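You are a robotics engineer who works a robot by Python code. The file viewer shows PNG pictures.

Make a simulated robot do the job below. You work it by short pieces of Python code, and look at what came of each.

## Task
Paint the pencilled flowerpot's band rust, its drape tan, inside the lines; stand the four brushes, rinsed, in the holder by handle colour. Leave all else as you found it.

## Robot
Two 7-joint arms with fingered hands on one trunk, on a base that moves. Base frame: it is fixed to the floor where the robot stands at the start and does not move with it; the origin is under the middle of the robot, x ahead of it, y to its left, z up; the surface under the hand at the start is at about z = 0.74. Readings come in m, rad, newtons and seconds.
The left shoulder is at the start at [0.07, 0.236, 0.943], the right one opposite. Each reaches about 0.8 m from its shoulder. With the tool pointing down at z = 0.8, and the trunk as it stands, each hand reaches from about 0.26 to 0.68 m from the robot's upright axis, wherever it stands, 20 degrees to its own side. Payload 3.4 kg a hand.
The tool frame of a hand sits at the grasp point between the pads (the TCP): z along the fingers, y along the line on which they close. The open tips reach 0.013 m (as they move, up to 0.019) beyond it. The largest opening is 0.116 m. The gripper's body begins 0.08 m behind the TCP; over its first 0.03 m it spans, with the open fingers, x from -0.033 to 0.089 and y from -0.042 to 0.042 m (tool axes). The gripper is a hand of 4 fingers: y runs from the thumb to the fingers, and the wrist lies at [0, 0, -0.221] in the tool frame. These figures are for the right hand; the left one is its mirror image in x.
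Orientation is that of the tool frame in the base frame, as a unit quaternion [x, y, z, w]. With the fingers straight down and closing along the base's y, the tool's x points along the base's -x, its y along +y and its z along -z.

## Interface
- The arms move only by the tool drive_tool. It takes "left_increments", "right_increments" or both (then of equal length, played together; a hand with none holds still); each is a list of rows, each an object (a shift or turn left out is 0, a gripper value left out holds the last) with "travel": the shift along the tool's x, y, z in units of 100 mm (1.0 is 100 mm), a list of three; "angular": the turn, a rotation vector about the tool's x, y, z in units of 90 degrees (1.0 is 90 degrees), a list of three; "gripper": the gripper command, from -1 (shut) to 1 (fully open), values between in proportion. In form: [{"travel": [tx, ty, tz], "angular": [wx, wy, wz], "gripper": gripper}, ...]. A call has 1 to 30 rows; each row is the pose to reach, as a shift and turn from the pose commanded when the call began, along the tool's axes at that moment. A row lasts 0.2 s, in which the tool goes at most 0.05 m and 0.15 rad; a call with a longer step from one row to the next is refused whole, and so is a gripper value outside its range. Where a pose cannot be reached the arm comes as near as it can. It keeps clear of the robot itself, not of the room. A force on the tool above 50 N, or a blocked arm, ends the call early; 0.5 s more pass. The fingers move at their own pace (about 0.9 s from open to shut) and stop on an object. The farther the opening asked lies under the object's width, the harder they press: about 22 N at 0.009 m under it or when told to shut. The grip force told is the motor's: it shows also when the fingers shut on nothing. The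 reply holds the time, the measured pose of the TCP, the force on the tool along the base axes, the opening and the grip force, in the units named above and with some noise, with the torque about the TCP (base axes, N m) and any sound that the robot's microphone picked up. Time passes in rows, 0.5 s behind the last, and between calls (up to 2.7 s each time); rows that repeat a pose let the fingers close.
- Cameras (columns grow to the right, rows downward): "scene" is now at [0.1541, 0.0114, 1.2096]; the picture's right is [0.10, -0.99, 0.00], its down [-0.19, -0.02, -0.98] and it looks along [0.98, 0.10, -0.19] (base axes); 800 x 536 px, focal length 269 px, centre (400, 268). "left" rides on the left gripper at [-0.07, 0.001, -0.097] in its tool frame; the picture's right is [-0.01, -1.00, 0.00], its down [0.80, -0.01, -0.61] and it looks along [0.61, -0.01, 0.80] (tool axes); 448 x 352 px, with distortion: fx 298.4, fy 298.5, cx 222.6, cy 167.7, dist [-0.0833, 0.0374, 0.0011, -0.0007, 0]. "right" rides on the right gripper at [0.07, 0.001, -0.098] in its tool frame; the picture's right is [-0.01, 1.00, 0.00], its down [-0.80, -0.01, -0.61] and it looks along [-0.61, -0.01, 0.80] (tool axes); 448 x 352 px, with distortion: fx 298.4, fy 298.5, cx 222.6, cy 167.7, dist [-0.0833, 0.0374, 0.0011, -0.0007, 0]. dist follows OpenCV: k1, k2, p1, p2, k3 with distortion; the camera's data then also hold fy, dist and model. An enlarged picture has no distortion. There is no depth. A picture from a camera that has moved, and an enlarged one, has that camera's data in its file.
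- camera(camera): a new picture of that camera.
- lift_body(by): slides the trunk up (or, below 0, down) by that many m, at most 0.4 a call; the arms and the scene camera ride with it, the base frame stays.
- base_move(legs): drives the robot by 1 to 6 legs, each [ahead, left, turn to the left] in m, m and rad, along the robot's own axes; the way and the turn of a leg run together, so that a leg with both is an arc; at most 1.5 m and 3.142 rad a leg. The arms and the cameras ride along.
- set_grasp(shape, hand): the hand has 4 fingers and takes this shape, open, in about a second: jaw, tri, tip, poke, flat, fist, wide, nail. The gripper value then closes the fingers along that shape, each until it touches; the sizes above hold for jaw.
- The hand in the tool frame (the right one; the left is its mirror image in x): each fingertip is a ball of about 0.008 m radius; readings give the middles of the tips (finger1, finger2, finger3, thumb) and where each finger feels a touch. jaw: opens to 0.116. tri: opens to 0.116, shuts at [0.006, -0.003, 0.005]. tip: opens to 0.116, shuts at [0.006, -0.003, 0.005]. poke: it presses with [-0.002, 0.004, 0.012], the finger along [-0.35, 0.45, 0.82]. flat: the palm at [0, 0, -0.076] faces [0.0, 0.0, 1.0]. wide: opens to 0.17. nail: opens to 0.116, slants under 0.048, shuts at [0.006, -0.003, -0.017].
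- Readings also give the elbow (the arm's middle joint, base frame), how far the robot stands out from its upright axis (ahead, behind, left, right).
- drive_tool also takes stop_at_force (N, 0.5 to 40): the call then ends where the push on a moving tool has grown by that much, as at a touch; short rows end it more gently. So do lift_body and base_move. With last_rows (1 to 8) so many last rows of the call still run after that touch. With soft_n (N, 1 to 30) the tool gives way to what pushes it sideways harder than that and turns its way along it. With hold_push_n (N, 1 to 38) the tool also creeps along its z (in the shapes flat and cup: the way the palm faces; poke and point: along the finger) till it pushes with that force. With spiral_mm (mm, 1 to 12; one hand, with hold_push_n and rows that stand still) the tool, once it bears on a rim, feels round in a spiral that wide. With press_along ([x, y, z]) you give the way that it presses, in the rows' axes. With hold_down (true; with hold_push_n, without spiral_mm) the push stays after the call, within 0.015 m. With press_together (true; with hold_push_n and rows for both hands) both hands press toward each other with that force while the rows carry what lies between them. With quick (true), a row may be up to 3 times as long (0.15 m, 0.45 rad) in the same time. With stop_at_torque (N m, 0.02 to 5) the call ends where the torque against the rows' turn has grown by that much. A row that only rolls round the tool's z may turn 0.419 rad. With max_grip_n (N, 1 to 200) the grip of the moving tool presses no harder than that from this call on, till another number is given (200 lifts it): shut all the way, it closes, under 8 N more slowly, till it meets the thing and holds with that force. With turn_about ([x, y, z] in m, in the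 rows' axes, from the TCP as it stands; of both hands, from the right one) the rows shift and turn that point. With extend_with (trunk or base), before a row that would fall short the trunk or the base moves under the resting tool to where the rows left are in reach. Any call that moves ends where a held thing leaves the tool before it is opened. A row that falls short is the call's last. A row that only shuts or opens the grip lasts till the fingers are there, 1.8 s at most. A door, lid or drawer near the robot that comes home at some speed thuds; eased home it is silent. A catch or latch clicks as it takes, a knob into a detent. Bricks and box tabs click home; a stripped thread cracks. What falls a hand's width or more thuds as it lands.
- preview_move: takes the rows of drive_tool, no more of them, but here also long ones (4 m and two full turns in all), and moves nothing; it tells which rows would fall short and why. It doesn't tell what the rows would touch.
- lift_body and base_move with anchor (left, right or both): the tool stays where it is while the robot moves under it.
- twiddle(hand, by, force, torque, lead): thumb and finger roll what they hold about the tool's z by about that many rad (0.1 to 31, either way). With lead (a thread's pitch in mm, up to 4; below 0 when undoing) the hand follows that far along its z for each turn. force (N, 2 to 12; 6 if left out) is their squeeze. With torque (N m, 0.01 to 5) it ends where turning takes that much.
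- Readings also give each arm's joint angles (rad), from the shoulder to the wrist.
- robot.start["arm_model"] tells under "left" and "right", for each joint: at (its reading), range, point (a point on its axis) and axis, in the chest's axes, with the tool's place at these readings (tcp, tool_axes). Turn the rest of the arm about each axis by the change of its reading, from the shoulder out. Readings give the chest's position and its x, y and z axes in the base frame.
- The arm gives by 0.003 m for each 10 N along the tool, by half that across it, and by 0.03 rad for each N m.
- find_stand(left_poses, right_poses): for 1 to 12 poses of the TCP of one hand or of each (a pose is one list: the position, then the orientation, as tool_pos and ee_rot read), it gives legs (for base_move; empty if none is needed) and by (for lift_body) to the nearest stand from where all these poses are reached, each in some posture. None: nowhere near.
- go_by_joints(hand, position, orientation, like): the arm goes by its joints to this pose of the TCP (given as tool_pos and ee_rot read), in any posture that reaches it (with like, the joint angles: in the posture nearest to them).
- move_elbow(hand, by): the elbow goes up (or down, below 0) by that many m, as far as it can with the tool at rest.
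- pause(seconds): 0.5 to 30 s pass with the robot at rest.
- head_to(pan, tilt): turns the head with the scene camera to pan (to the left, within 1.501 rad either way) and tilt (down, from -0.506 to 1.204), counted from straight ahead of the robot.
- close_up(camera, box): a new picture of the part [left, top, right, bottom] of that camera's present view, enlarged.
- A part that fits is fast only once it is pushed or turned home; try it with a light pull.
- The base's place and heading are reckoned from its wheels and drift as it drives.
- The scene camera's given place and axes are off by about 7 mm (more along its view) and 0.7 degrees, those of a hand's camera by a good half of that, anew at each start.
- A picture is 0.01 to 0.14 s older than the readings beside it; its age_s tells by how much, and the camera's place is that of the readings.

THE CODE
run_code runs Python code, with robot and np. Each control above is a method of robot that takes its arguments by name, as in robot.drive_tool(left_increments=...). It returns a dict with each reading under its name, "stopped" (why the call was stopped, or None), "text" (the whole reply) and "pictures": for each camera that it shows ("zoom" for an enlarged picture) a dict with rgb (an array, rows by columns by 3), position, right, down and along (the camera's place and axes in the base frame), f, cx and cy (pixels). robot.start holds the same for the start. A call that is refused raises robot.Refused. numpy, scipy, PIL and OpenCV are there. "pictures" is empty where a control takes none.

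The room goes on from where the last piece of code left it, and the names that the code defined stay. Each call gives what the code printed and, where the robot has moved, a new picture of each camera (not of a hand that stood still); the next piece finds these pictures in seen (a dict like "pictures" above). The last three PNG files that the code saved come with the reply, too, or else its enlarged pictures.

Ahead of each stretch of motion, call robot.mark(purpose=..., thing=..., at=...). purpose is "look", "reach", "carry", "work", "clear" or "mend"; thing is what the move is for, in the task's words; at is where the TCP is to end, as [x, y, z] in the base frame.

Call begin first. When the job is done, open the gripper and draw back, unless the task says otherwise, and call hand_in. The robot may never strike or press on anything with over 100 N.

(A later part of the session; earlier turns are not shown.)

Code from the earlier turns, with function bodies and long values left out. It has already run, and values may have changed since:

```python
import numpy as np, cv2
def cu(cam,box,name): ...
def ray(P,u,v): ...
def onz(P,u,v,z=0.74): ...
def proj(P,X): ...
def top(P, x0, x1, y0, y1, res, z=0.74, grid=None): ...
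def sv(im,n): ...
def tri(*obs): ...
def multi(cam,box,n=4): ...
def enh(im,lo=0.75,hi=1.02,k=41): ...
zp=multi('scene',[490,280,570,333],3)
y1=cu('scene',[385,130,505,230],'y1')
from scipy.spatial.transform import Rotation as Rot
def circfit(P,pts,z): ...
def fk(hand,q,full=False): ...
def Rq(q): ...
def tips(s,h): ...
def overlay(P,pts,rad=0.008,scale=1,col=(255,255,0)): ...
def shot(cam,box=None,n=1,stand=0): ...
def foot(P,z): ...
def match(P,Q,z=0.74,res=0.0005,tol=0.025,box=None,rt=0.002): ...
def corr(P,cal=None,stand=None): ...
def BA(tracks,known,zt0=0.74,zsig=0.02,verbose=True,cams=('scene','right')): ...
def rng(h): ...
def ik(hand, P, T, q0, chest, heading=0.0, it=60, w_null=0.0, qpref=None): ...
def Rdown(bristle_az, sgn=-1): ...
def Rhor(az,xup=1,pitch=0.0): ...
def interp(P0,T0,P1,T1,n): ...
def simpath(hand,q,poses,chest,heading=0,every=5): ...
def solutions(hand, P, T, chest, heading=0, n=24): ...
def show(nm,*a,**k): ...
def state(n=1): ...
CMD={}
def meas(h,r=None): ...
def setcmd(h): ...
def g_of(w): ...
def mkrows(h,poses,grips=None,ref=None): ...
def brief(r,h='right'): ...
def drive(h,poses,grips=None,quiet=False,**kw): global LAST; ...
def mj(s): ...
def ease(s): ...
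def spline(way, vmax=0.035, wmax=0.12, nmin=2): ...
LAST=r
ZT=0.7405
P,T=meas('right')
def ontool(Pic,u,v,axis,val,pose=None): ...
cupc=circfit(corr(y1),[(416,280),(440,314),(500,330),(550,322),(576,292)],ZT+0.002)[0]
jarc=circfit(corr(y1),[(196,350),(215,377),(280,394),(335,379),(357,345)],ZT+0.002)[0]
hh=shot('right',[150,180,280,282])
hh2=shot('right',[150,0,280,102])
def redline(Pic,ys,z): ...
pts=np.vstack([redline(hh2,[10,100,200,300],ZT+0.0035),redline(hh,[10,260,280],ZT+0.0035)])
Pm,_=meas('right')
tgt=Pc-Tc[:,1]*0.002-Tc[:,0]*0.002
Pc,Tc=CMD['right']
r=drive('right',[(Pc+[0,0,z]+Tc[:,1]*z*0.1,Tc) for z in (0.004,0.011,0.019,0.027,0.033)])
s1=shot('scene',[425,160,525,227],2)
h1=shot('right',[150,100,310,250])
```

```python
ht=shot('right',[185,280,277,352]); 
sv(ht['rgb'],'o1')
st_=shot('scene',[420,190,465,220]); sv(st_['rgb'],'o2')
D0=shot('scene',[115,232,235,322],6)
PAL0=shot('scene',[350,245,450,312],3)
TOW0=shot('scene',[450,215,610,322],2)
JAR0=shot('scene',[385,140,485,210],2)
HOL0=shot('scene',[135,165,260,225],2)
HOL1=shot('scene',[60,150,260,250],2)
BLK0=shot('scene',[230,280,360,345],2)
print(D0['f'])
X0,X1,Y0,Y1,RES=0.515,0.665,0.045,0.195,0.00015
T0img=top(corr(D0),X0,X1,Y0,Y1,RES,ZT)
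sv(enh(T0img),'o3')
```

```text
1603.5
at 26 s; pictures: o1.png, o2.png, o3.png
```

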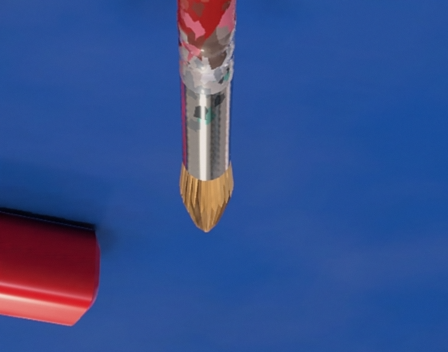

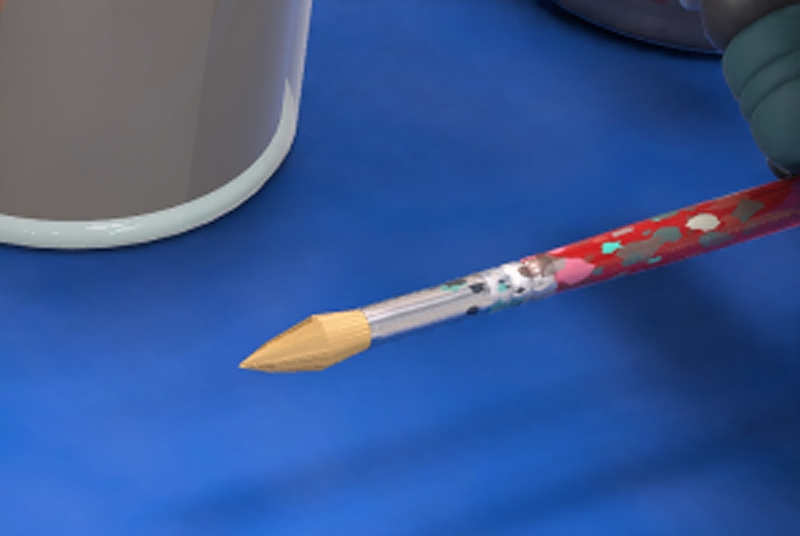

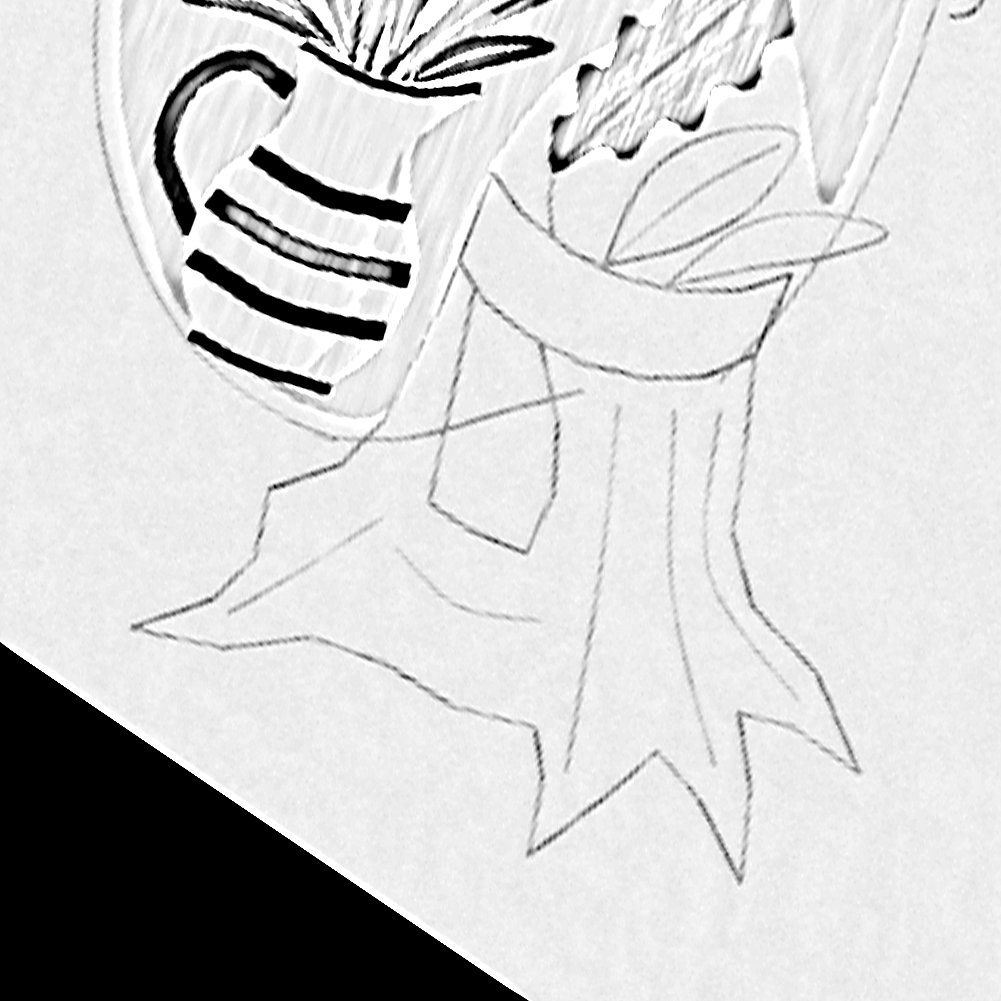

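```python
P,T=meas('right')
X,e=tri((corr(ht),207,233),(corr(st_),238,367)); tipT=T.T@(X-P); print('tip',tipT,e)
X2,e=tri((corr(ht),207,170),(corr(st_),367,329)); print('ferrule',T.T@(X2-P),e)
sv(PAL0['rgb'],'o1')
print(LAST['right_joint angles'])
ch1=np.array(LAST['chest position'])+[0,0,0.16]
for a in (30,45): show('palette %d'%a,'right',[0.42,-0.195,0.93],Rhor(np.radians(a)),ch1)
```

```text
tip [-1.18544639e-01 -4.74776025e-06 -9.05419787e-03] [0.0003, 0.0003]
ferrule [-0.09832423  0.00035825 -0.01024296] [0.0004, 0.0004]
[1.826, 1.321, -1.752, 1.36, 1.618, -1.651, -2.944]
palette 30
   0 [-0.54 -0.22  0.35  2.47] [-1.81  0.97 -2.74] [ 1.33 -0.97  0.4 ] [-0.04 -0.19  0.86]
   15 [-0.62  0.02  0.28  2.47] [-1.74  0.74 -2.68] [ 1.4  -0.74  0.47] [-0.06 -0.25  0.86]
   30 [-0.68  0.27  0.24  2.47] [-1.67  0.51 -2.62] [ 1.48 -0.51  0.52] [-0.07 -0.32  0.88]
   45 [-0.74  0.52  0.2   2.47] [-1.58  0.27 -2.59] [ 1.56 -0.27  0.55] [-0.07 -0.38  0.91]
   60 [-0.8   0.77  0.18  2.47] [-1.18  0.04 -2.88] [ 1.96 -0.04  0.26] [-0.05 -0.43  0.95]
   75 [-0.88  1.02  0.18  2.47] [1.54 0.2  0.79] [-1.6  -0.2  -2.35] [-0.02 -0.47  0.99]
   90 [-1.01  1.27  0.25  2.47] [1.64 0.44 0.81] [-1.5  -0.44 -2.33] [ 0.02 -0.5   1.04]
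   120 [-0.59  1.8  -0.31  2.47] [1.79 0.9  0.92] [-1.35 -0.9  -2.22] [ 0.12 -0.51  1.13]
palette 45
   0 [-0.3  -0.18  0.51  2.32] [-1.67  1.34 -2.73] [ 1.47 -1.34  0.41] [ 0.01 -0.2   0.84]
   15 [-0.41  0.05  0.42  2.32] [-1.55  1.11 -2.72] [ 1.59 -1.11  0.42] [-0.01 -0.26  0.84]
   30 [-0.51  0.28  0.35  2.32] [-1.41  0.88 -2.74] [ 1.73 -0.88  0.4 ] [-0.03 -0.32  0.86]
   45 [-0.6   0.51  0.31  2.32] [-1.22  0.66 -2.82] [ 1.92 -0.66  0.32] [-0.04 -0.38  0.89]
   60 [-0.68  0.75  0.28  2.32] [-0.92  0.46 -3.03] [ 2.22 -0.46  0.11] [-0.03 -0.43  0.94]
   75 [-0.79  0.99  0.28  2.32] [-0.34  0.32  2.76] [ 2.8  -0.32 -0.38] [-0.01 -0.47  0.98]
   90 [-0.96  1.23  0.35  2.32] [0.47 0.34 2.05] [-2.67 -0.34 -1.09] [ 0.02 -0.5   1.04]
at 26 s; pictures: o1.png
```

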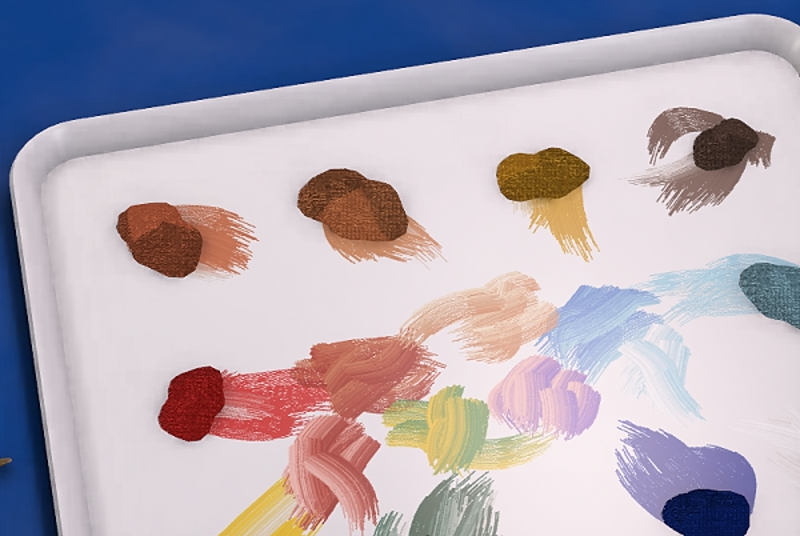

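```python
tipT=np.array([-0.1185,0.0,-0.009])
rustP=onz(corr(PAL0),160,240,ZT+0.009); tanP=onz(corr(PAL0),353,205,ZT+0.009); print(rustP,tanP)
ch1=np.array(LAST['chest position'])+[0,0,0.2]
TP=Rhor(np.radians(45)); hov=np.r_[rustP[:2],ZT+0.05]; PP=hov-TP@tipT
sol=solutions('right',PP,TP,ch1)
for s in sol[:4]: print(*s)
qt=np.r_[sol[1][1],sol[1][3]]; q0=np.array(LAST['right_joint angles'])
for s in np.linspace(0,1,11):
    p,t,pts,_=fk('right',q0+(qt-q0)*s,True); p=p+ch1
    print(round(s,1),p.round(3),'tip',(p+t@tipT).round(3),'end',(p+t@[0.082,0,-0.01]).round(3),'z',t[:,2].round(2),'x',t[:,0].round(2),'elbow',(pts[3]+ch1).round(2))
```

```text
[ 0.4222297  -0.19246657  0.7495    ] [ 0.40549339 -0.23690911  0.7495    ]
0 [-0.35 -0.18  0.45  2.14] [-1.63  1.27 -2.94] [ 1.51 -1.27  0.2 ] [ 0.   -0.2   0.88]
15 [-0.44  0.05  0.34  2.14] [-1.49  1.05 -2.95] [ 1.65 -1.05  0.2 ] [-0.02 -0.26  0.89]
30 [-0.51  0.27  0.24  2.14] [-1.32  0.84 -2.99] [ 1.82 -0.84  0.15] [-0.03 -0.32  0.9 ]
45 [-0.56  0.51  0.15  2.14] [-1.09  0.63 -3.11] [ 2.06 -0.63  0.03] [-0.03 -0.37  0.93]
0.0 [ 0.466 -0.514  0.968] tip [ 0.485 -0.397  0.977] end [ 0.453 -0.595  0.978] z [ 0.  0. -1.] x [-0.16 -0.99 -0.  ] elbow [ 0.16 -0.5   1.16]
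0.1 [ 0.504 -0.424  0.946] tip [ 0.534 -0.31   0.962] end [ 0.482 -0.503  0.951] z [ 0.03  0.06 -1.  ] x [-0.26 -0.96 -0.06] elbow [ 0.2  -0.48  1.15]
0.2 [ 0.518 -0.322  0.918] tip [ 0.562 -0.216  0.948] end [ 0.486 -0.399  0.914] z [ 0.03  0.18 -0.98] x [-0.38 -0.91 -0.18] elbow [ 0.22 -0.46  1.12]
0.3 [ 0.509 -0.221  0.898] tip [ 0.571 -0.13   0.942] end [ 0.466 -0.289  0.882] z [ 0.    0.35 -0.94] x [-0.53 -0.8  -0.3 ] elbow [ 0.24 -0.44  1.08]
0.4 [ 0.486 -0.131  0.893] tip [ 0.57  -0.064  0.944] end [ 0.428 -0.186  0.871] z [-0.04  0.55 -0.83] x [-0.71 -0.6  -0.37] elbow [ 0.24 -0.42  1.03]
0.5 [ 0.461 -0.064  0.906] tip [ 0.566 -0.029  0.948] end [ 0.389 -0.1    0.888] z [-0.06  0.74 -0.67] x [-0.89 -0.35 -0.31] elbow [ 0.23 -0.4   0.99]
0.6 [ 0.445 -0.027  0.93 ] tip [ 0.563 -0.026  0.944] end [ 0.364 -0.042  0.927] z [-0.03  0.89 -0.46] x [-0.99 -0.08 -0.08] elbow [ 0.2  -0.37  0.94]
0.7 [ 0.442 -0.024  0.951] tip [ 0.554 -0.049  0.922] end [ 0.363 -0.022  0.975] z [ 0.08  0.97 -0.24] x [-0.95  0.14  0.26] elbow [ 0.16 -0.34  0.91]
0.8 [ 0.447 -0.054  0.957] tip [ 0.532 -0.091  0.882] end [ 0.384 -0.044  1.009] z [ 0.26  0.96 -0.07] x [-0.74  0.24  0.63] elbow [ 0.1  -0.32  0.88]
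0.9 [ 0.448 -0.112  0.941] tip [ 0.488 -0.142  0.833] end [ 0.412 -0.105  1.015] z [0.49 0.87 0.02] x [-0.38  0.19  0.91] elbow [ 0.04 -0.29  0.88]
1.0 [ 0.429 -0.189  0.905] tip [ 0.421 -0.195  0.787] end [ 0.422 -0.195  0.988] z [ 0.71  0.7  -0.01] x [0.01 0.   1.  ] elbow [-0.02 -0.26  0.89]
at 26 s; pictures: none, as the robot has not moved
```

```python
robot.mark(purpose="carry", thing="the red brush", at=PP.round(4).tolist())
r=robot.lift_body(by=0.2); LAST=r; brief(r)
r=robot.go_by_joints(hand='right',position=PP.tolist(),orientation=Rot.from_matrix(TP).as_quat().tolist(),like=qt.tolist()); LAST=r
print(r['text'])
setcmd('left'); CMD['right']=(PP.copy(),TP.copy())
```

```text
t 28.7 stop None pos [ 0.4675 -0.5124  0.964 ] F [0.2, -0.4, -0.5] M [-0.02, -0.03, 0.0] w 0.0001 gf 4.7 q [1.833, 1.321, -1.766, 1.363, 1.621, -1.644, -2.943] elb [0.1617, -0.4955, 1.1631]
time: 33.9
left_tool_pos: [0.466, 0.3277, 1.1439]
left_ee_rot: [0.0, 1.0, -0.001, 0.0]
left_ft_force: [0.4, -0.1, 1.2]
left_moment: [0.0, 0.01, 0.01]
left_gripper_width: 0.1162
left_grasp_force: 0.2
left_shape: jaw
left_fingertips: [[-0.019, 0.0659, 0.0057], [0.0191, 0.0661, 0.005], [0.0191, -0.0666, 0.005], [-0.0189, -0.0667, 0.0052]]
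left_joint angles: [2.084, 0.997, -1.573, 1.506, 1.84, -2.012, 2.14]
left_elbow: [0.219, 0.4518, 1.2272]
right_tool_pos: [0.4298, -0.1865, 0.909]
right_ee_rot: [0.654, 0.271, 0.652, -0.271]
right_ft_force: [-0.4, 0.4, 0.0]
right_moment: [0.0, 0.01, -0.01]
right_gripper_width: 0.0001
right_grasp_force: 4.9
right_shape: nail
right_fingertips: [[0.0189, 0.0051, -0.0192], [-0.0191, 0.0061, -0.0181], [-0.0192, -0.0056, -0.0189], [0.0192, -0.0048, -0.0181]]
right_joint angles: [-0.567, 0.538, 0.154, 2.15, 2.089, -0.614, 0.019]
right_elbow: [-0.0313, -0.3767, 0.9336]
trunk travel left (down, up): [-0.651, 0.289]
robot x, y, heading: [-0.0018, -0.0006, -0.001]
stands out: [0.561, 0.263, 0.513, 0.447]
chest position: [0.0024, 0.0002, 1.144]
chest axes: [[1.0, 0.0, -0.0016], [0.0, 1.0, -0.0002], [0.0016, 0.0002, 1.0]]
head pan, tilt: [-0.599, 0.852]
at 34 s; pictures: scene, right, left
```

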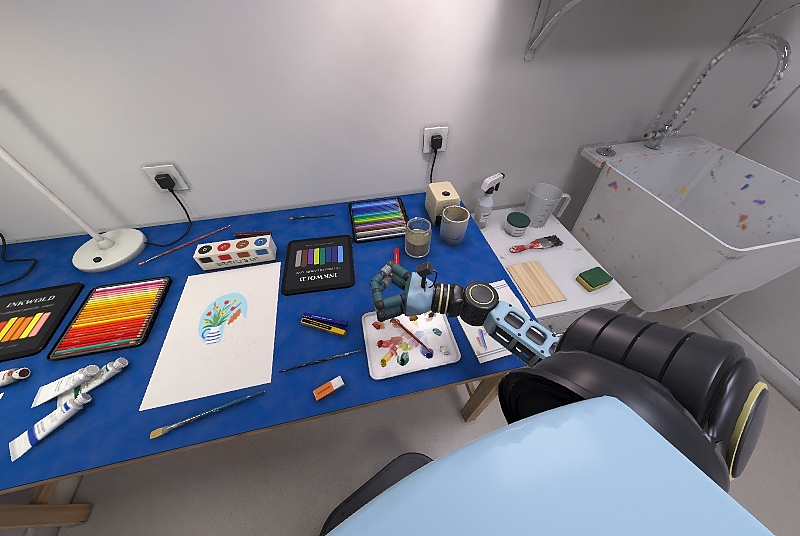

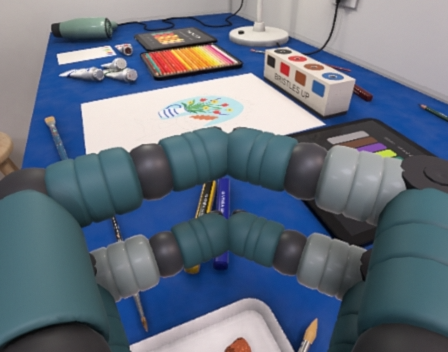

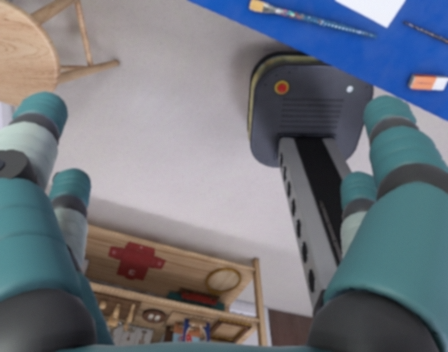

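```python
a1=shot('scene',[350,285,480,385],2); sv(a1['rgb'],'o1')
a2=shot('right',[200,270,340,352]); sv(cv2.resize(a2['rgb'],None,fx=2,fy=2),'o2')
a3=shot('scene',[385,310,445,365],2); sv(a3['rgb'],'o3')
print(LAST['stopped'])
```

```text
None
at 34 s; pictures: o1.png, o2.png, o3.png
```

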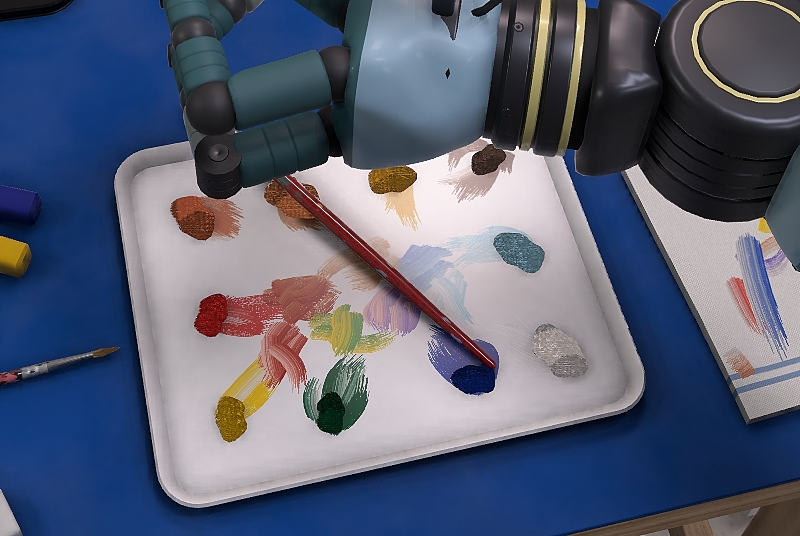

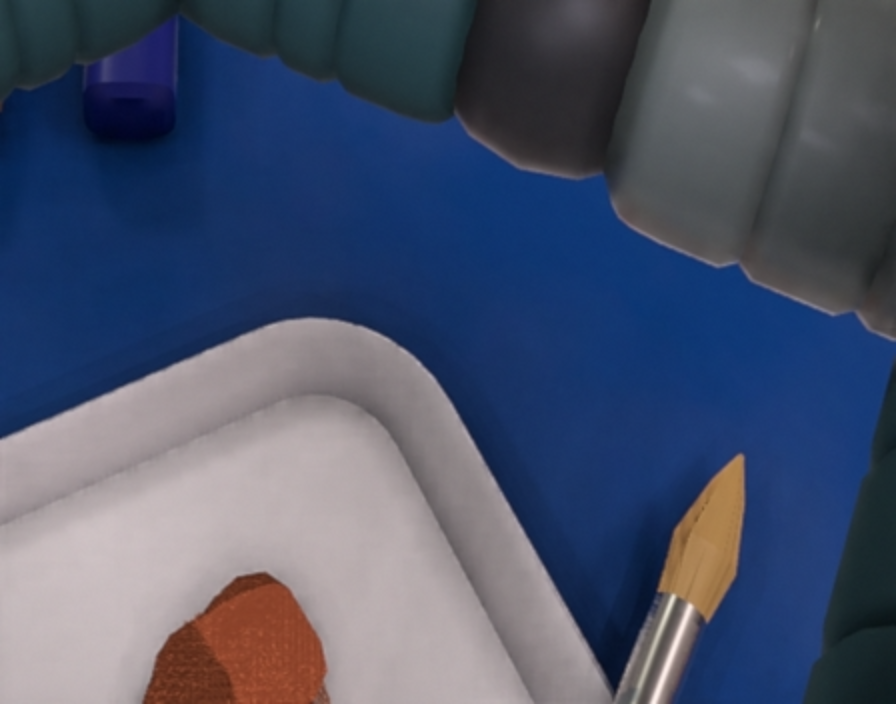

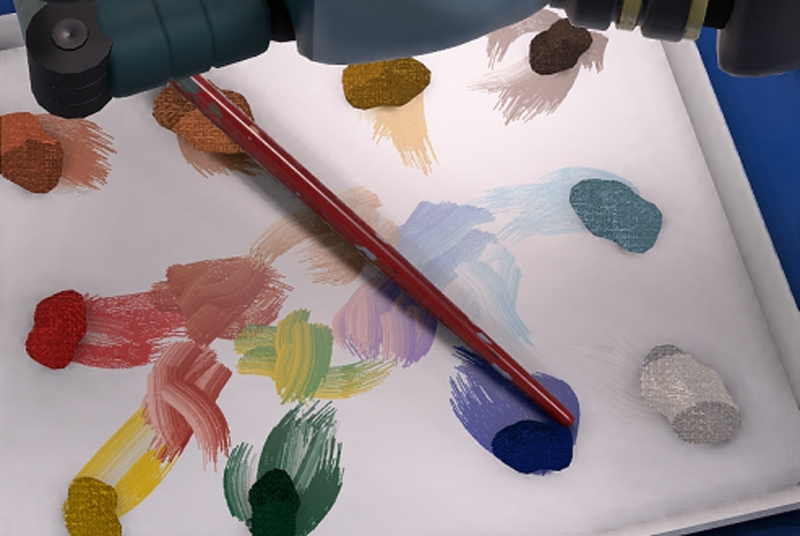

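```python
a4=shot('scene',[362,262,422,302],3); 
P,T=meas('right')
# rectify to the plane of the upper finger pair
def toolview(Pic,x,y0,y1,z0,z1,res,pose=None):
    P,T=pose or meas('right')
    ys=np.arange(y0,y1,res);zs=np.arange(z1,z0,-res); Z,Y=np.meshgrid(zs,ys,indexing='ij')
    X=np.stack([np.full_like(Y,x),Y,Z],-1)@T.T+P
    uv=proj(corr(Pic),X).astype(np.float32); return cv2.remap(Pic['rgb'],uv[...,0],uv[...,1],cv2.INTER_CUBIC)
im=toolview(a4,0.019,-0.045,0.045,-0.055,0.01,0.0001)
im=(255*(im/255.)**0.6).astype(np.uint8)
for t in LAST['right_fingertips']:
    if t[0]>0: cv2.circle(im,(int((t[1]+0.045)/0.0001),int((0.01-t[2])/0.0001)),80,(255,255,0),1)
sv(im,'o1'); sv(a4['rgb'],'o2')
```

```text
at 34 s; pictures: o1.png, o2.png
```

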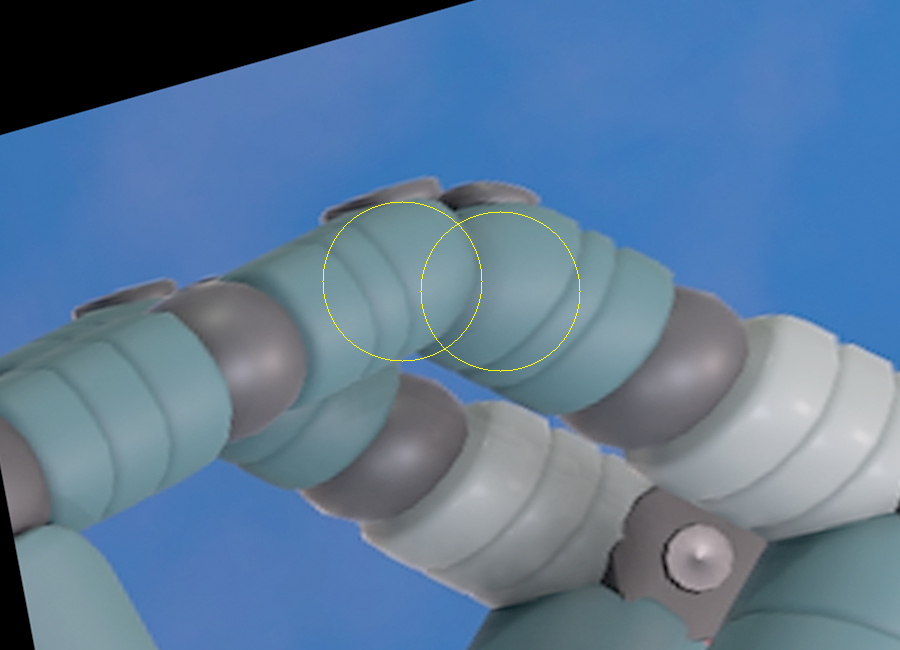

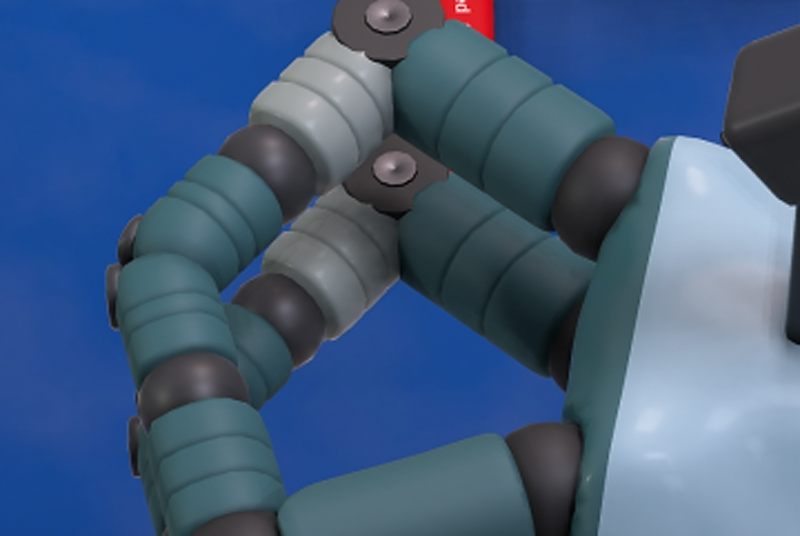

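```python
# palette moved?
for nm,uv0,uv1 in [('red blob',(192,403),(211,314)),('ochre',(543,173),(393,180)),('rust',(160,240),(193,217))]:
    print(nm,onz(corr(PAL0),*uv0,0.748).round(4),onz(corr(a1),*uv1,0.748).round(4),tri((corr(PAL0),*uv0),(corr(a1),*uv1)))
print('rust 3 views',tri((corr(PAL0),160,240),(corr(a1),193,217),(corr(zp),121,140)))
E=onz(corr(a3),572,422,0.7465); M=onz(corr(a3),190,85,0.756)
print(E,M)
# plane through scene camera and handle; intersect with the hand camera's tip ray
o1_,d1=ray(corr(a3),572,422);_,d2=ray(corr(a3),190,85); nrm=np.cross(d1,d2)
o,dd=ray(corr(a2),741/2,455/2); Tp=o+dd*((o1_-o)@nrm)/(dd@nrm); print('tip',Tp,np.linalg.norm(Tp-E))
for z in (0.755,0.76,0.765): 
    X=onz(corr(a2),741/2,455/2,z); print(z,X,np.linalg.norm(X-E))
```

```text
red blob [ 0.3779 -0.1749  0.748 ] [ 0.3793 -0.1756  0.748 ] (array([ 0.3823, -0.177 ,  0.7411]), [0.0, 0.0])
ochre [ 0.3889 -0.2823  0.748 ] [ 0.3886 -0.2825  0.748 ] (array([ 0.3886, -0.2823,  0.7483]), [0.0002, 0.0002])
rust [ 0.4234 -0.193   0.748 ] [ 0.4251 -0.1939  0.748 ] (array([ 0.4287, -0.1955,  0.741 ]), [0.0001, 0.0001])
rust 3 views (array([ 0.4268, -0.195 ,  0.7436]), [0.0005, 0.0005, 0.0007])
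[ 0.290253   -0.26506473  0.7465    ] [ 0.41322396 -0.23719379  0.756     ]
tip [ 0.48738022 -0.22654145  0.74673857] 0.20085627100180928
0.755 [ 0.48284083 -0.22746743  0.755     ] 0.19640743676594194
0.76 [ 0.4800935  -0.22802785  0.76      ] 0.19389016341126133
0.765 [ 0.47734616 -0.22858828  0.765     ] 0.1915114450203423
at 34 s; pictures: none, as the robot has not moved
```

```python
ch1=np.array(LAST['chest position'])
tp=np.array([0.485,-0.227]);en=np.array([0.290,-0.265]); d=(tp-en)/np.linalg.norm(tp-en); az=np.arctan2(d[1],d[0]); print(np.degrees(az))
G=np.r_[tp-0.112*d,0.757]
show('hover','right',G+[0,0,0.06],Rdown(az),ch1)
show('grasp','right',G,Rdown(az),ch1)
```

```text
11.02713230506072
hover
   0 [0.07 0.   0.04 2.16] [3.14 2.24 1.34] [-0.   -2.24 -1.81] [ 0.12 -0.24  0.87]
   15 [ 0.08  0.24 -0.07  2.16] [-2.84  2.2   1.61] [ 0.3  -2.2  -1.53] [ 0.12 -0.3   0.88]
   30 [ 0.11  0.48 -0.18  2.16] [-2.56  2.11  1.85] [ 0.58 -2.11 -1.29] [ 0.12 -0.36  0.9 ]
   45 [ 0.18  0.71 -0.33  2.16] [-2.33  1.97  2.04] [ 0.81 -1.97 -1.1 ] [ 0.14 -0.41  0.94]
   60 [ 0.33  0.93 -0.54  2.16] [-2.15  1.79  2.18] [ 0.99 -1.79 -0.96] [ 0.15 -0.45  0.99]
   75 [ 0.63  1.11 -0.91  2.16] [-1.99  1.6   2.29] [ 1.15 -1.6  -0.85] [ 0.17 -0.47  1.04]
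   90 [ 1.2   1.2  -1.53  2.16] [-1.85  1.39  2.36] [ 1.29 -1.39 -0.78] [ 0.19 -0.48  1.1 ]
   105 [ 1.79  1.13 -2.18  2.16] [-1.73  1.18  2.41] [ 1.42 -1.18 -0.73] [ 0.21 -0.47  1.16]
   120 [ 2.11  0.96 -2.57  2.16] [-1.6   0.96  2.44] [ 1.54 -0.96 -0.71] [ 0.23 -0.45  1.21]
grasp
   0 [-0.03 -0.    0.04  2.06] [3.14 2.03 1.34] [-0.   -2.03 -1.81] [ 0.09 -0.24  0.87]
   15 [-0.03  0.23 -0.08  2.06] [-2.89  2.    1.57] [ 0.25 -2.   -1.57] [ 0.09 -0.3   0.88]
   30 [ 0.01  0.46 -0.21  2.06] [-2.66  1.93  1.79] [ 0.48 -1.93 -1.35] [ 0.1  -0.35  0.9 ]
   45 [ 0.09  0.69 -0.37  2.06] [-2.45  1.81  1.97] [ 0.69 -1.81 -1.17] [ 0.12 -0.4   0.93]
   60 [ 0.24  0.89 -0.6   2.06] [-2.27  1.66  2.13] [ 0.87 -1.66 -1.02] [ 0.14 -0.44  0.97]
   75 [ 0.54  1.06 -0.97  2.06] [-2.12  1.48  2.25] [ 1.02 -1.48 -0.89] [ 0.16 -0.46  1.02]
   90 [ 1.03  1.14 -1.52  2.06] [-1.99  1.29  2.35] [ 1.15 -1.29 -0.79] [ 0.19 -0.47  1.07]
   105 [ 1.54  1.08 -2.1   2.06] [-1.87  1.09  2.43] [ 1.28 -1.09 -0.71] [ 0.22 -0.47  1.13]
   120 [ 1.87  0.92 -2.5   2.06] [-1.75  0.88  2.49] [ 1.39 -0.88 -0.65] [ 0.25 -0.44  1.17]
at 34 s; pictures: none, as the robot has not moved
```

```python
def jpath(q0,qt,chest,extra=(),hand='right',heading=0,n=11):
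    Rc=Rot.from_euler('z',heading).as_matrix()
    for s in np.linspace(0,1,n):
        p,t,pts,_=fk(hand,q0+(qt-q0)*s,True); p=Rc@p+chest; t=Rc@t
        print(round(s,1),p.round(3),*[(p+t@np.array(e)).round(3) for e in extra],'z',t[:,2].round(2),'elbow',(Rc@pts[3]+chest).round(2))
qt=np.array([0.33,0.93,-0.54,2.16,0.99,-1.79,-0.96])
jpath(np.array(LAST['right_joint angles']),qt,ch1,extra=[[0,0.07,0.01],[0,-0.07,0.01]],n=6)
H=G+[0,0,0.055];TH=Rdown(az)
robot.mark(purpose="mend", thing="the red brush", at=G.round(4).tolist())
r=robot.set_grasp(shape='jaw',hand='right')
def gojoints(h,P,T,like):
    global LAST
    r=robot.go_by_joints(hand=h,position=np.array(P).tolist(),orientation=Rot.from_matrix(T).as_quat().tolist(),like=np.array(like).tolist()); LAST=r
    brief(r,h); Pm,Tm=meas(h); print('   err mm',((Pm-P)*1000).round(1),'mrad',(Rot.from_matrix(Tm@T.T).as_rotvec()*1000).round(1))
    CMD[h]=(np.array(P,float),T.copy()); return r
r=gojoints('right',H,TH,qt)
```

```text
0.0 [ 0.428 -0.187  0.911] [ 0.484 -0.229  0.911] [ 0.385 -0.13   0.911] z [ 0.71  0.71 -0.  ] elbow [-0.03 -0.38  0.93]
0.2 [ 0.4   -0.117  0.907] [ 0.464 -0.132  0.935] [ 0.346 -0.085  0.875] z [ 0.42  0.9  -0.13] elbow [ 0.01 -0.39  0.93]
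0.4 [ 0.37  -0.091  0.877] [ 0.422 -0.07   0.921] [ 0.322 -0.093  0.826] z [ 0.17  0.91 -0.39] elbow [ 0.05 -0.41  0.93]
0.6 [ 0.355 -0.11   0.839] [ 0.383 -0.059  0.879] [ 0.326 -0.146  0.786] z [ 0.01  0.73 -0.68] elbow [ 0.09 -0.42  0.94]
0.8 [ 0.359 -0.167  0.814] [ 0.363 -0.099  0.833] [ 0.354 -0.227  0.776] z [-0.03  0.41 -0.91] elbow [ 0.12 -0.43  0.96]
1.0 [ 0.377 -0.248  0.818] [ 0.364 -0.179  0.808] [ 0.391 -0.317  0.808] z [ 0.01  0.   -1.  ] elbow [ 0.15 -0.45  0.99]
t 37.5 stop None pos [ 0.3743 -0.2481  0.8136] F [0.3, 0.2, 0.9] M [0.0, -0.01, -0.01] w 0.115 gf 0.0 q [0.339, 0.96, -0.569, 2.164, 1.011, -1.758, -0.948] elb [0.1491, -0.4502, 0.9929]
   err mm [-0.8  0.3  1.6] mrad [ 5.6  4.6 -0.1]
at 38 s; pictures: scene, right
```

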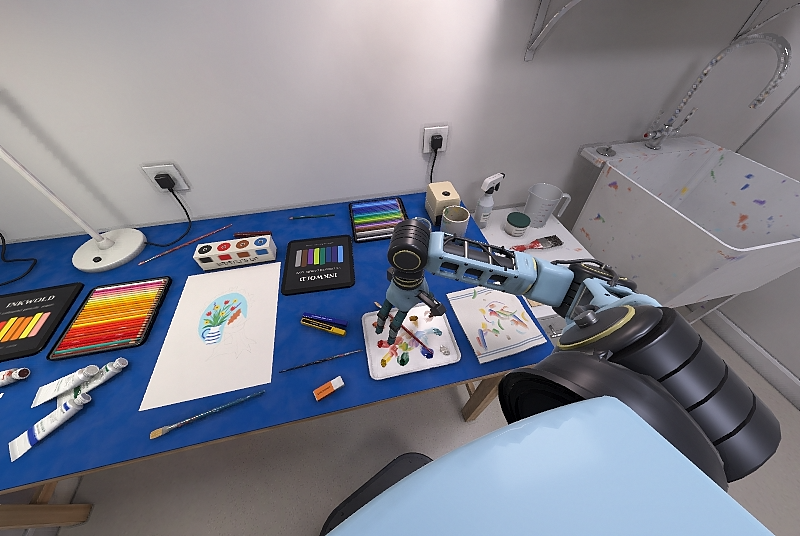

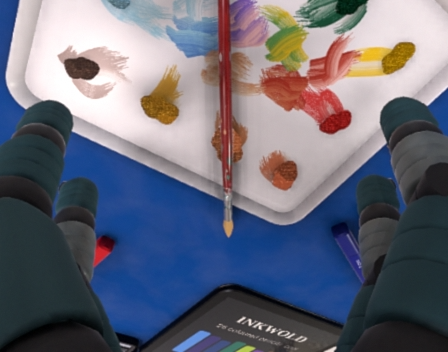

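```python
b1=shot('right',[160,135,300,245]); b2=shot('right',[140,0,310,134]); b3=shot('scene',[360,290,450,365],2)
sv(cv2.resize(np.hstack([b1['rgb'],b2['rgb']]),None,fx=1.5,fy=1.5,interpolation=cv2.INTER_CUBIC),'o1'); sv(b3['rgb'],'o2')
Rfull=shot('right')
m=match(corr(b2),corr(PAL0),0.745,res=0.0003,rt=0.001); 
Z=np.array([tri(*t)[0] for t in m]); print(len(m),np.round(np.median(Z,0),4),Z[:,2].std() if len(m) else 0)
b4=shot('right',[40,0,440,215])
m=match(corr(b4),corr(PAL0),0.745,res=0.0004,rt=0.001); 
Z=np.array([tri(*t)[0] for t in m]); print(len(m),np.round(np.median(Z,0),4),Z[:,2].std() if len(m) else 0)
```

```text
113 [ 0.3528 -0.2271  0.7423] 0.00042145268615738856
119 [ 0.3538 -0.2154  0.7422] 0.0009539092203399995
at 38 s; pictures: o1.png, o2.png
```

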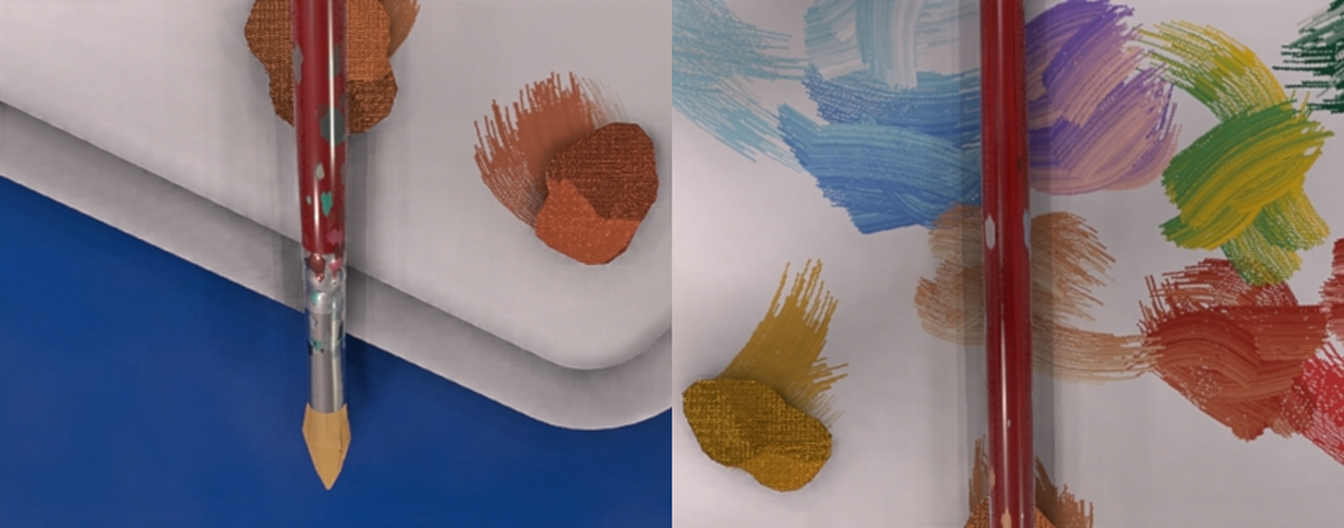

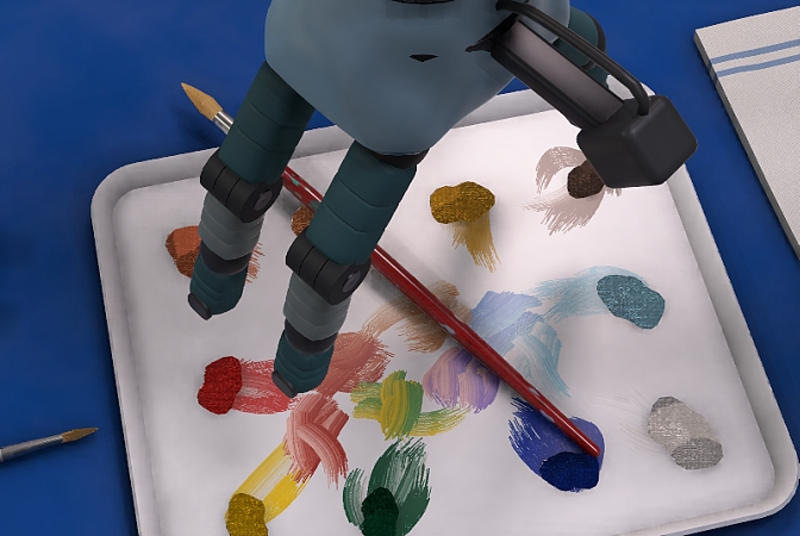

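```python
print('tip',tri((corr(b1),328/1.5,489/1.5),(corr(b3),181,84)),tri((corr(b1),328/1.5,489/1.5),(corr(a2),741/2,455/2)),tri((corr(b3),181,84),(corr(a2),741/2,455/2)))
print('ferrule',tri((corr(b1),326/1.5,407/1.5),(corr(b3),218,115)),tri((corr(b3),218,115),(corr(a2),686/2,607/2)))
print('grey spot',tri((corr(b2),(1026-672)/1.5,225/1.5),(corr(b3),452,328)))
for z in (0.7445,0.747): print(onz(corr(b3),598,454,z))
print('tan blob',onz(corr(PAL0),353,205,0.746),onz(corr(PAL0),300,200,0.744),onz(corr(PAL0),385,240,0.743), onz(corr(PAL0),410,222,0.743))
print('rim corner',tri((corr(b1),590/1.5,430/1.5),(corr(a2),312/2,318/2)))
sv(top(corr(PAL0),0.34,0.46,-0.31,-0.16,0.0002,0.745,grid=0.01),'o1')
```

```text
tip (array([ 0.4844, -0.2239,  0.7563]), [0.0005, 0.0005]) (array([ 0.4788, -0.2269,  0.7617]), [0.0014, 0.0014]) (array([ 0.4886, -0.2263,  0.7466]), [0.001, 0.001])
ferrule (array([ 0.4651, -0.228 ,  0.7567]), [0.0006, 0.0006]) (array([ 0.4689, -0.2307,  0.747 ]), [0.0012, 0.0012])
grey spot (array([ 0.3516, -0.25  ,  0.7515]), [0.0007, 0.0007])
[ 0.2906825  -0.26549774  0.7445    ]
[ 0.2899733  -0.26461148  0.747     ]
tan blob [ 0.40800447 -0.23852908  0.746     ] [ 0.41813439 -0.22950129  0.744     ] [ 0.39642465 -0.24018023  0.743     ] [ 0.39773076 -0.24848399  0.743     ]
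rim corner (array([ 0.4579, -0.1862,  0.7618]), [0.0034, 0.0034])
at 38 s; pictures: o1.png
```

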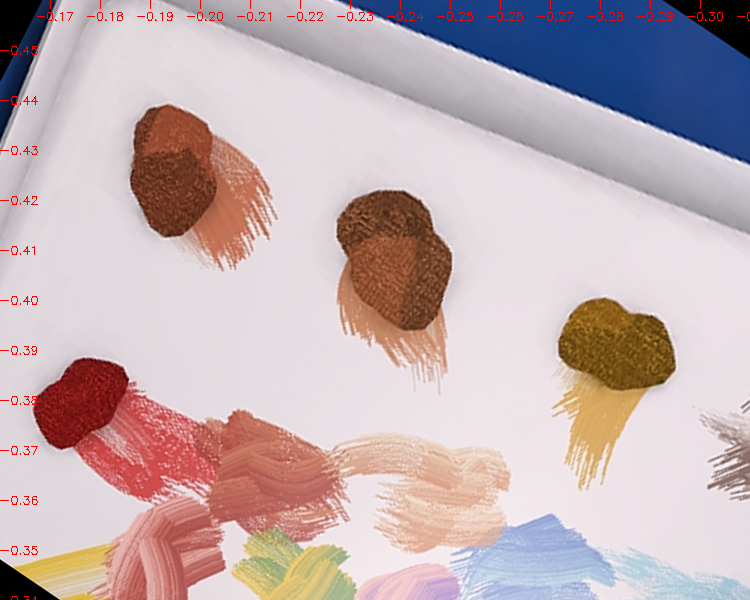

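```python
P,T=meas('right')
A=onz(corr(b1),328/1.5,489/1.5,0.7563); B=onz(corr(b2),(1002-672)/1.5,5/1.5,0.7465); C=onz(corr(b2),(1010-672)/1.5,400/1.5,0.7505)
for X in (A,B,C): print(X.round(4),(T.T@(X-P)).round(4))
d=(A-B)[:2]; d/=np.linalg.norm(d); az=np.arctan2(d[1],d[0]); print(np.degrees(az))
G=np.r_[A[:2]-0.117*d,0.7559]
Pc,Tc=CMD['right']; bias=P-Pc; eR=Rot.from_matrix(T@Tc.T)
TG=(Rot.from_rotvec(-0.5*eR.as_rotvec())*Rot.from_matrix(Rdown(az))).as_matrix()
Gc=G-bias*0.7
r=drive('right',[(Pc+(Gc+[0,0,0.014]-Pc)*s,TG) for s in (0.05,0.2,0.45,0.7,0.9,1)],g_of(0.018))
```

```text
[ 0.4849 -0.2241  0.7563] [-0.1133  0.002   0.0569]
[ 0.3283 -0.2576  0.7465] [ 0.0467 -0.0009  0.0673]
[ 0.3775 -0.2471  0.7505] [-0.0036  0.      0.0631]
12.051881378298258
t 39.3 stop None pos [ 0.37   -0.2491  0.7687] F [0.2, -0.2, -0.4] M [-0.02, 0.0, -0.01] w 0.018 gf 0.1 q [0.253, 0.946, -0.609, 2.115, 0.906, -1.653, -0.991] elb [0.1383, -0.4472, 0.981]
   err mm [-1.  -0.3 -0.1] mrad [ 1.4 -3.9  0.1]
at 39 s; pictures: scene, right
```

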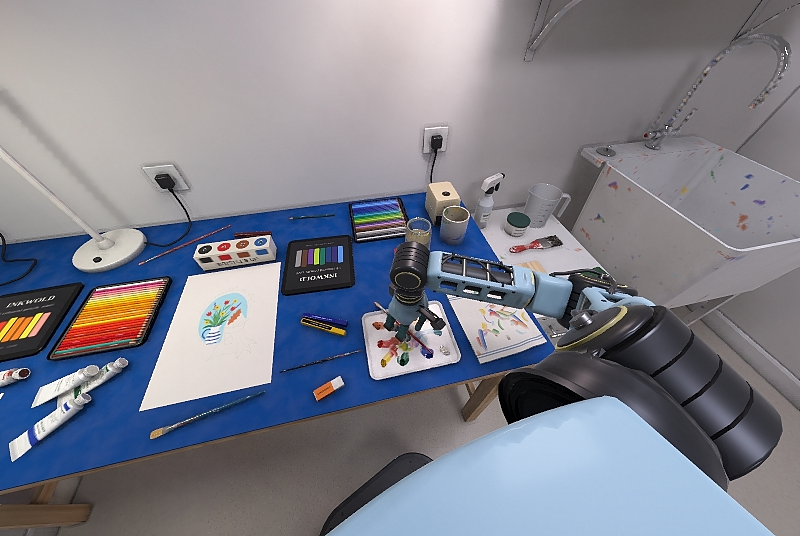

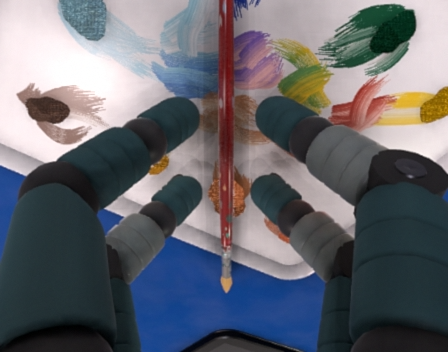

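```python
c1=shot('right',[60,0,400,267]); c1t=shot('right',[190,240,270,303])
Pc,Tc=CMD['right']
zs=[0.003,0.006,0.0085,0.010,0.011,0.012,0.013,0.014,0.015,0.016,0.017,0.018]
r=drive('right',[(Pc-[0,0,z],Tc) for z in zs],stop_at_force=2.5)
print(r['right_fingertips'],r.get('right_touch'))
h1=shot('right',[150,80,310,230]); sv(cv2.resize(h1['rgb'],None,fx=2,fy=2),'o2')
s1=shot('scene',[370,305,430,355],2); sv(s1['rgb'],'o1')
```

```text
t 41.2 stop stopped in row 7 (right hand): the force on the tool changed by as much as was asked; the commanded pose now lies on the row's line, as far along as the tool got pos [ 0.3716 -0.2484  0.7578] F [-1.0, 0.6, 1.1] M [0.0, 0.04, 0.01] w 0.0169 gf 0.1 q [0.248, 0.934, -0.625, 2.086, 0.887, -1.628, -1.004] elb [0.1393, -0.4441, 0.9791]
   err mm [0.6 0.4 7. ] mrad [ 1.2 -1.9 -2.1]
[[0.0184, 0.0177, 0.0054], [-0.019, 0.0169, 0.0034], [-0.0188, -0.0175, 0.005], [0.019, -0.0167, 0.0048]] [[0.0203, 0.0185, 0.0138], None, None, None]
at 41 s; pictures: scene, right, o2.png, o1.png
```

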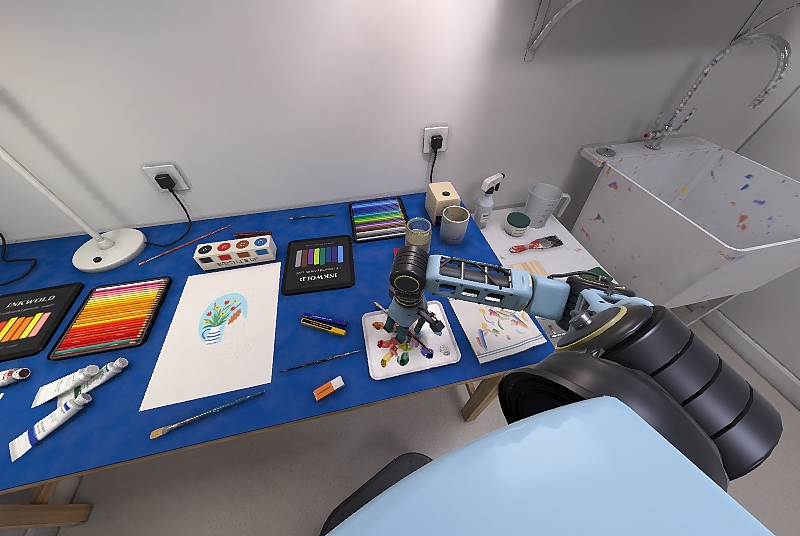

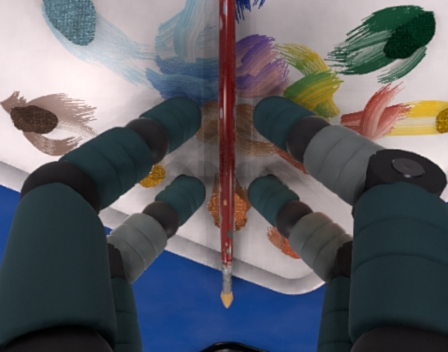

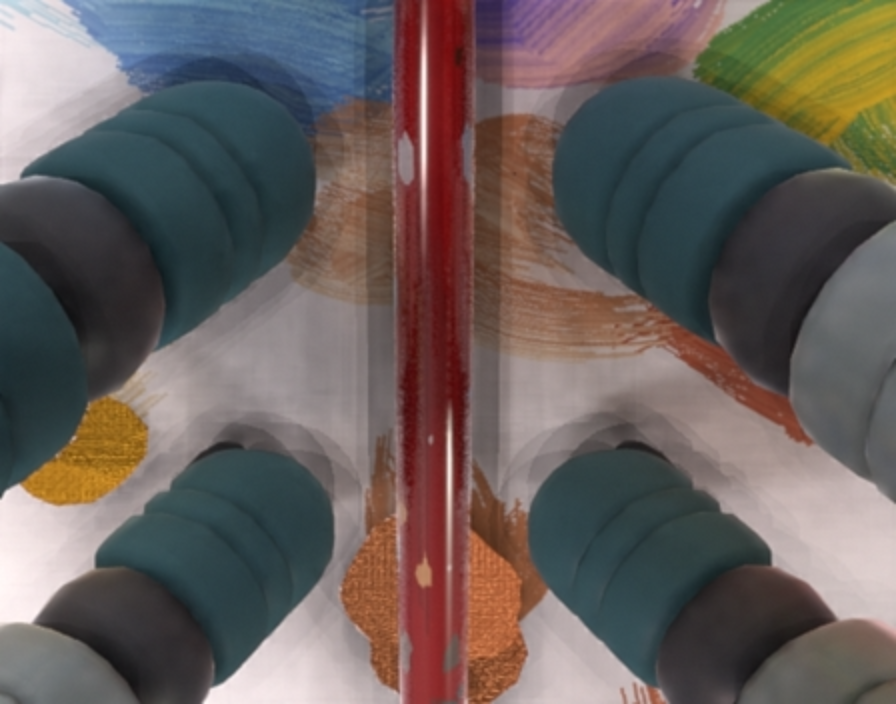

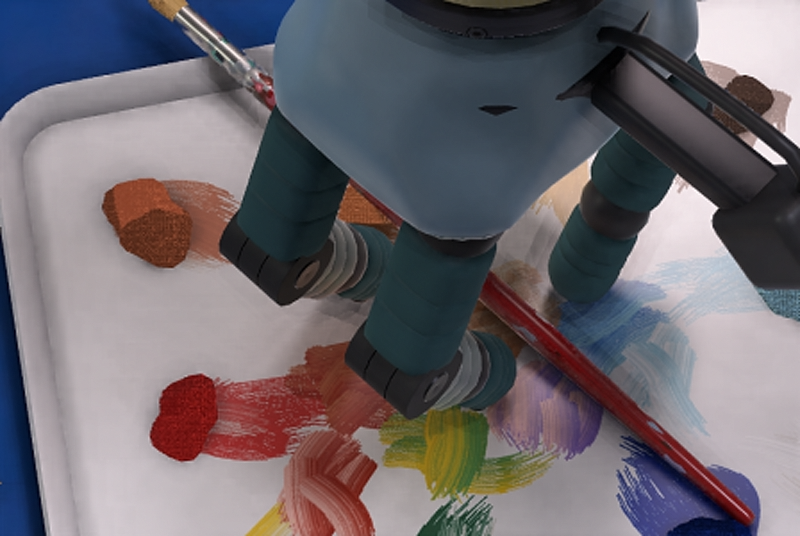

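```python
Pc,Tc=CMD['right']
r=drive('right',[(Pc,Tc)]*3,-1,max_grip_n=4)
print(r['right_fingertips'],r.get('right_touch'))
h1=shot('right',[150,80,310,230]); sv(cv2.resize(h1['rgb'],None,fx=2,fy=2),'o2')
s1=shot('scene',[370,305,430,355],2); sv(s1['rgb'],'o1')
```

```text
t 42.5 stop None pos [ 0.3716 -0.2486  0.7579] F [-0.4, -1.1, 2.4] M [0.01, 0.06, -0.03] w 0.0006 gf 3.8 q [0.248, 0.934, -0.625, 2.086, 0.885, -1.628, -1.004] elb [0.1393, -0.4441, 0.9791]
   err mm [ 0.  -0.2  0.1] mrad [ 0.2 -2.   2.2]
[[0.0191, 0.0085, 0.0053], [-0.0194, 0.0103, 0.005], [-0.0193, -0.0093, 0.0049], [0.0192, -0.0071, 0.0041]] [[0.0184, 0.0039, 0.0067], [-0.0187, 0.0043, 0.0073], [-0.019, -0.0034, 0.0061], [0.0179, -0.002, 0.0086]]
at 42 s; pictures: scene, right, o2.png, o1.png
```

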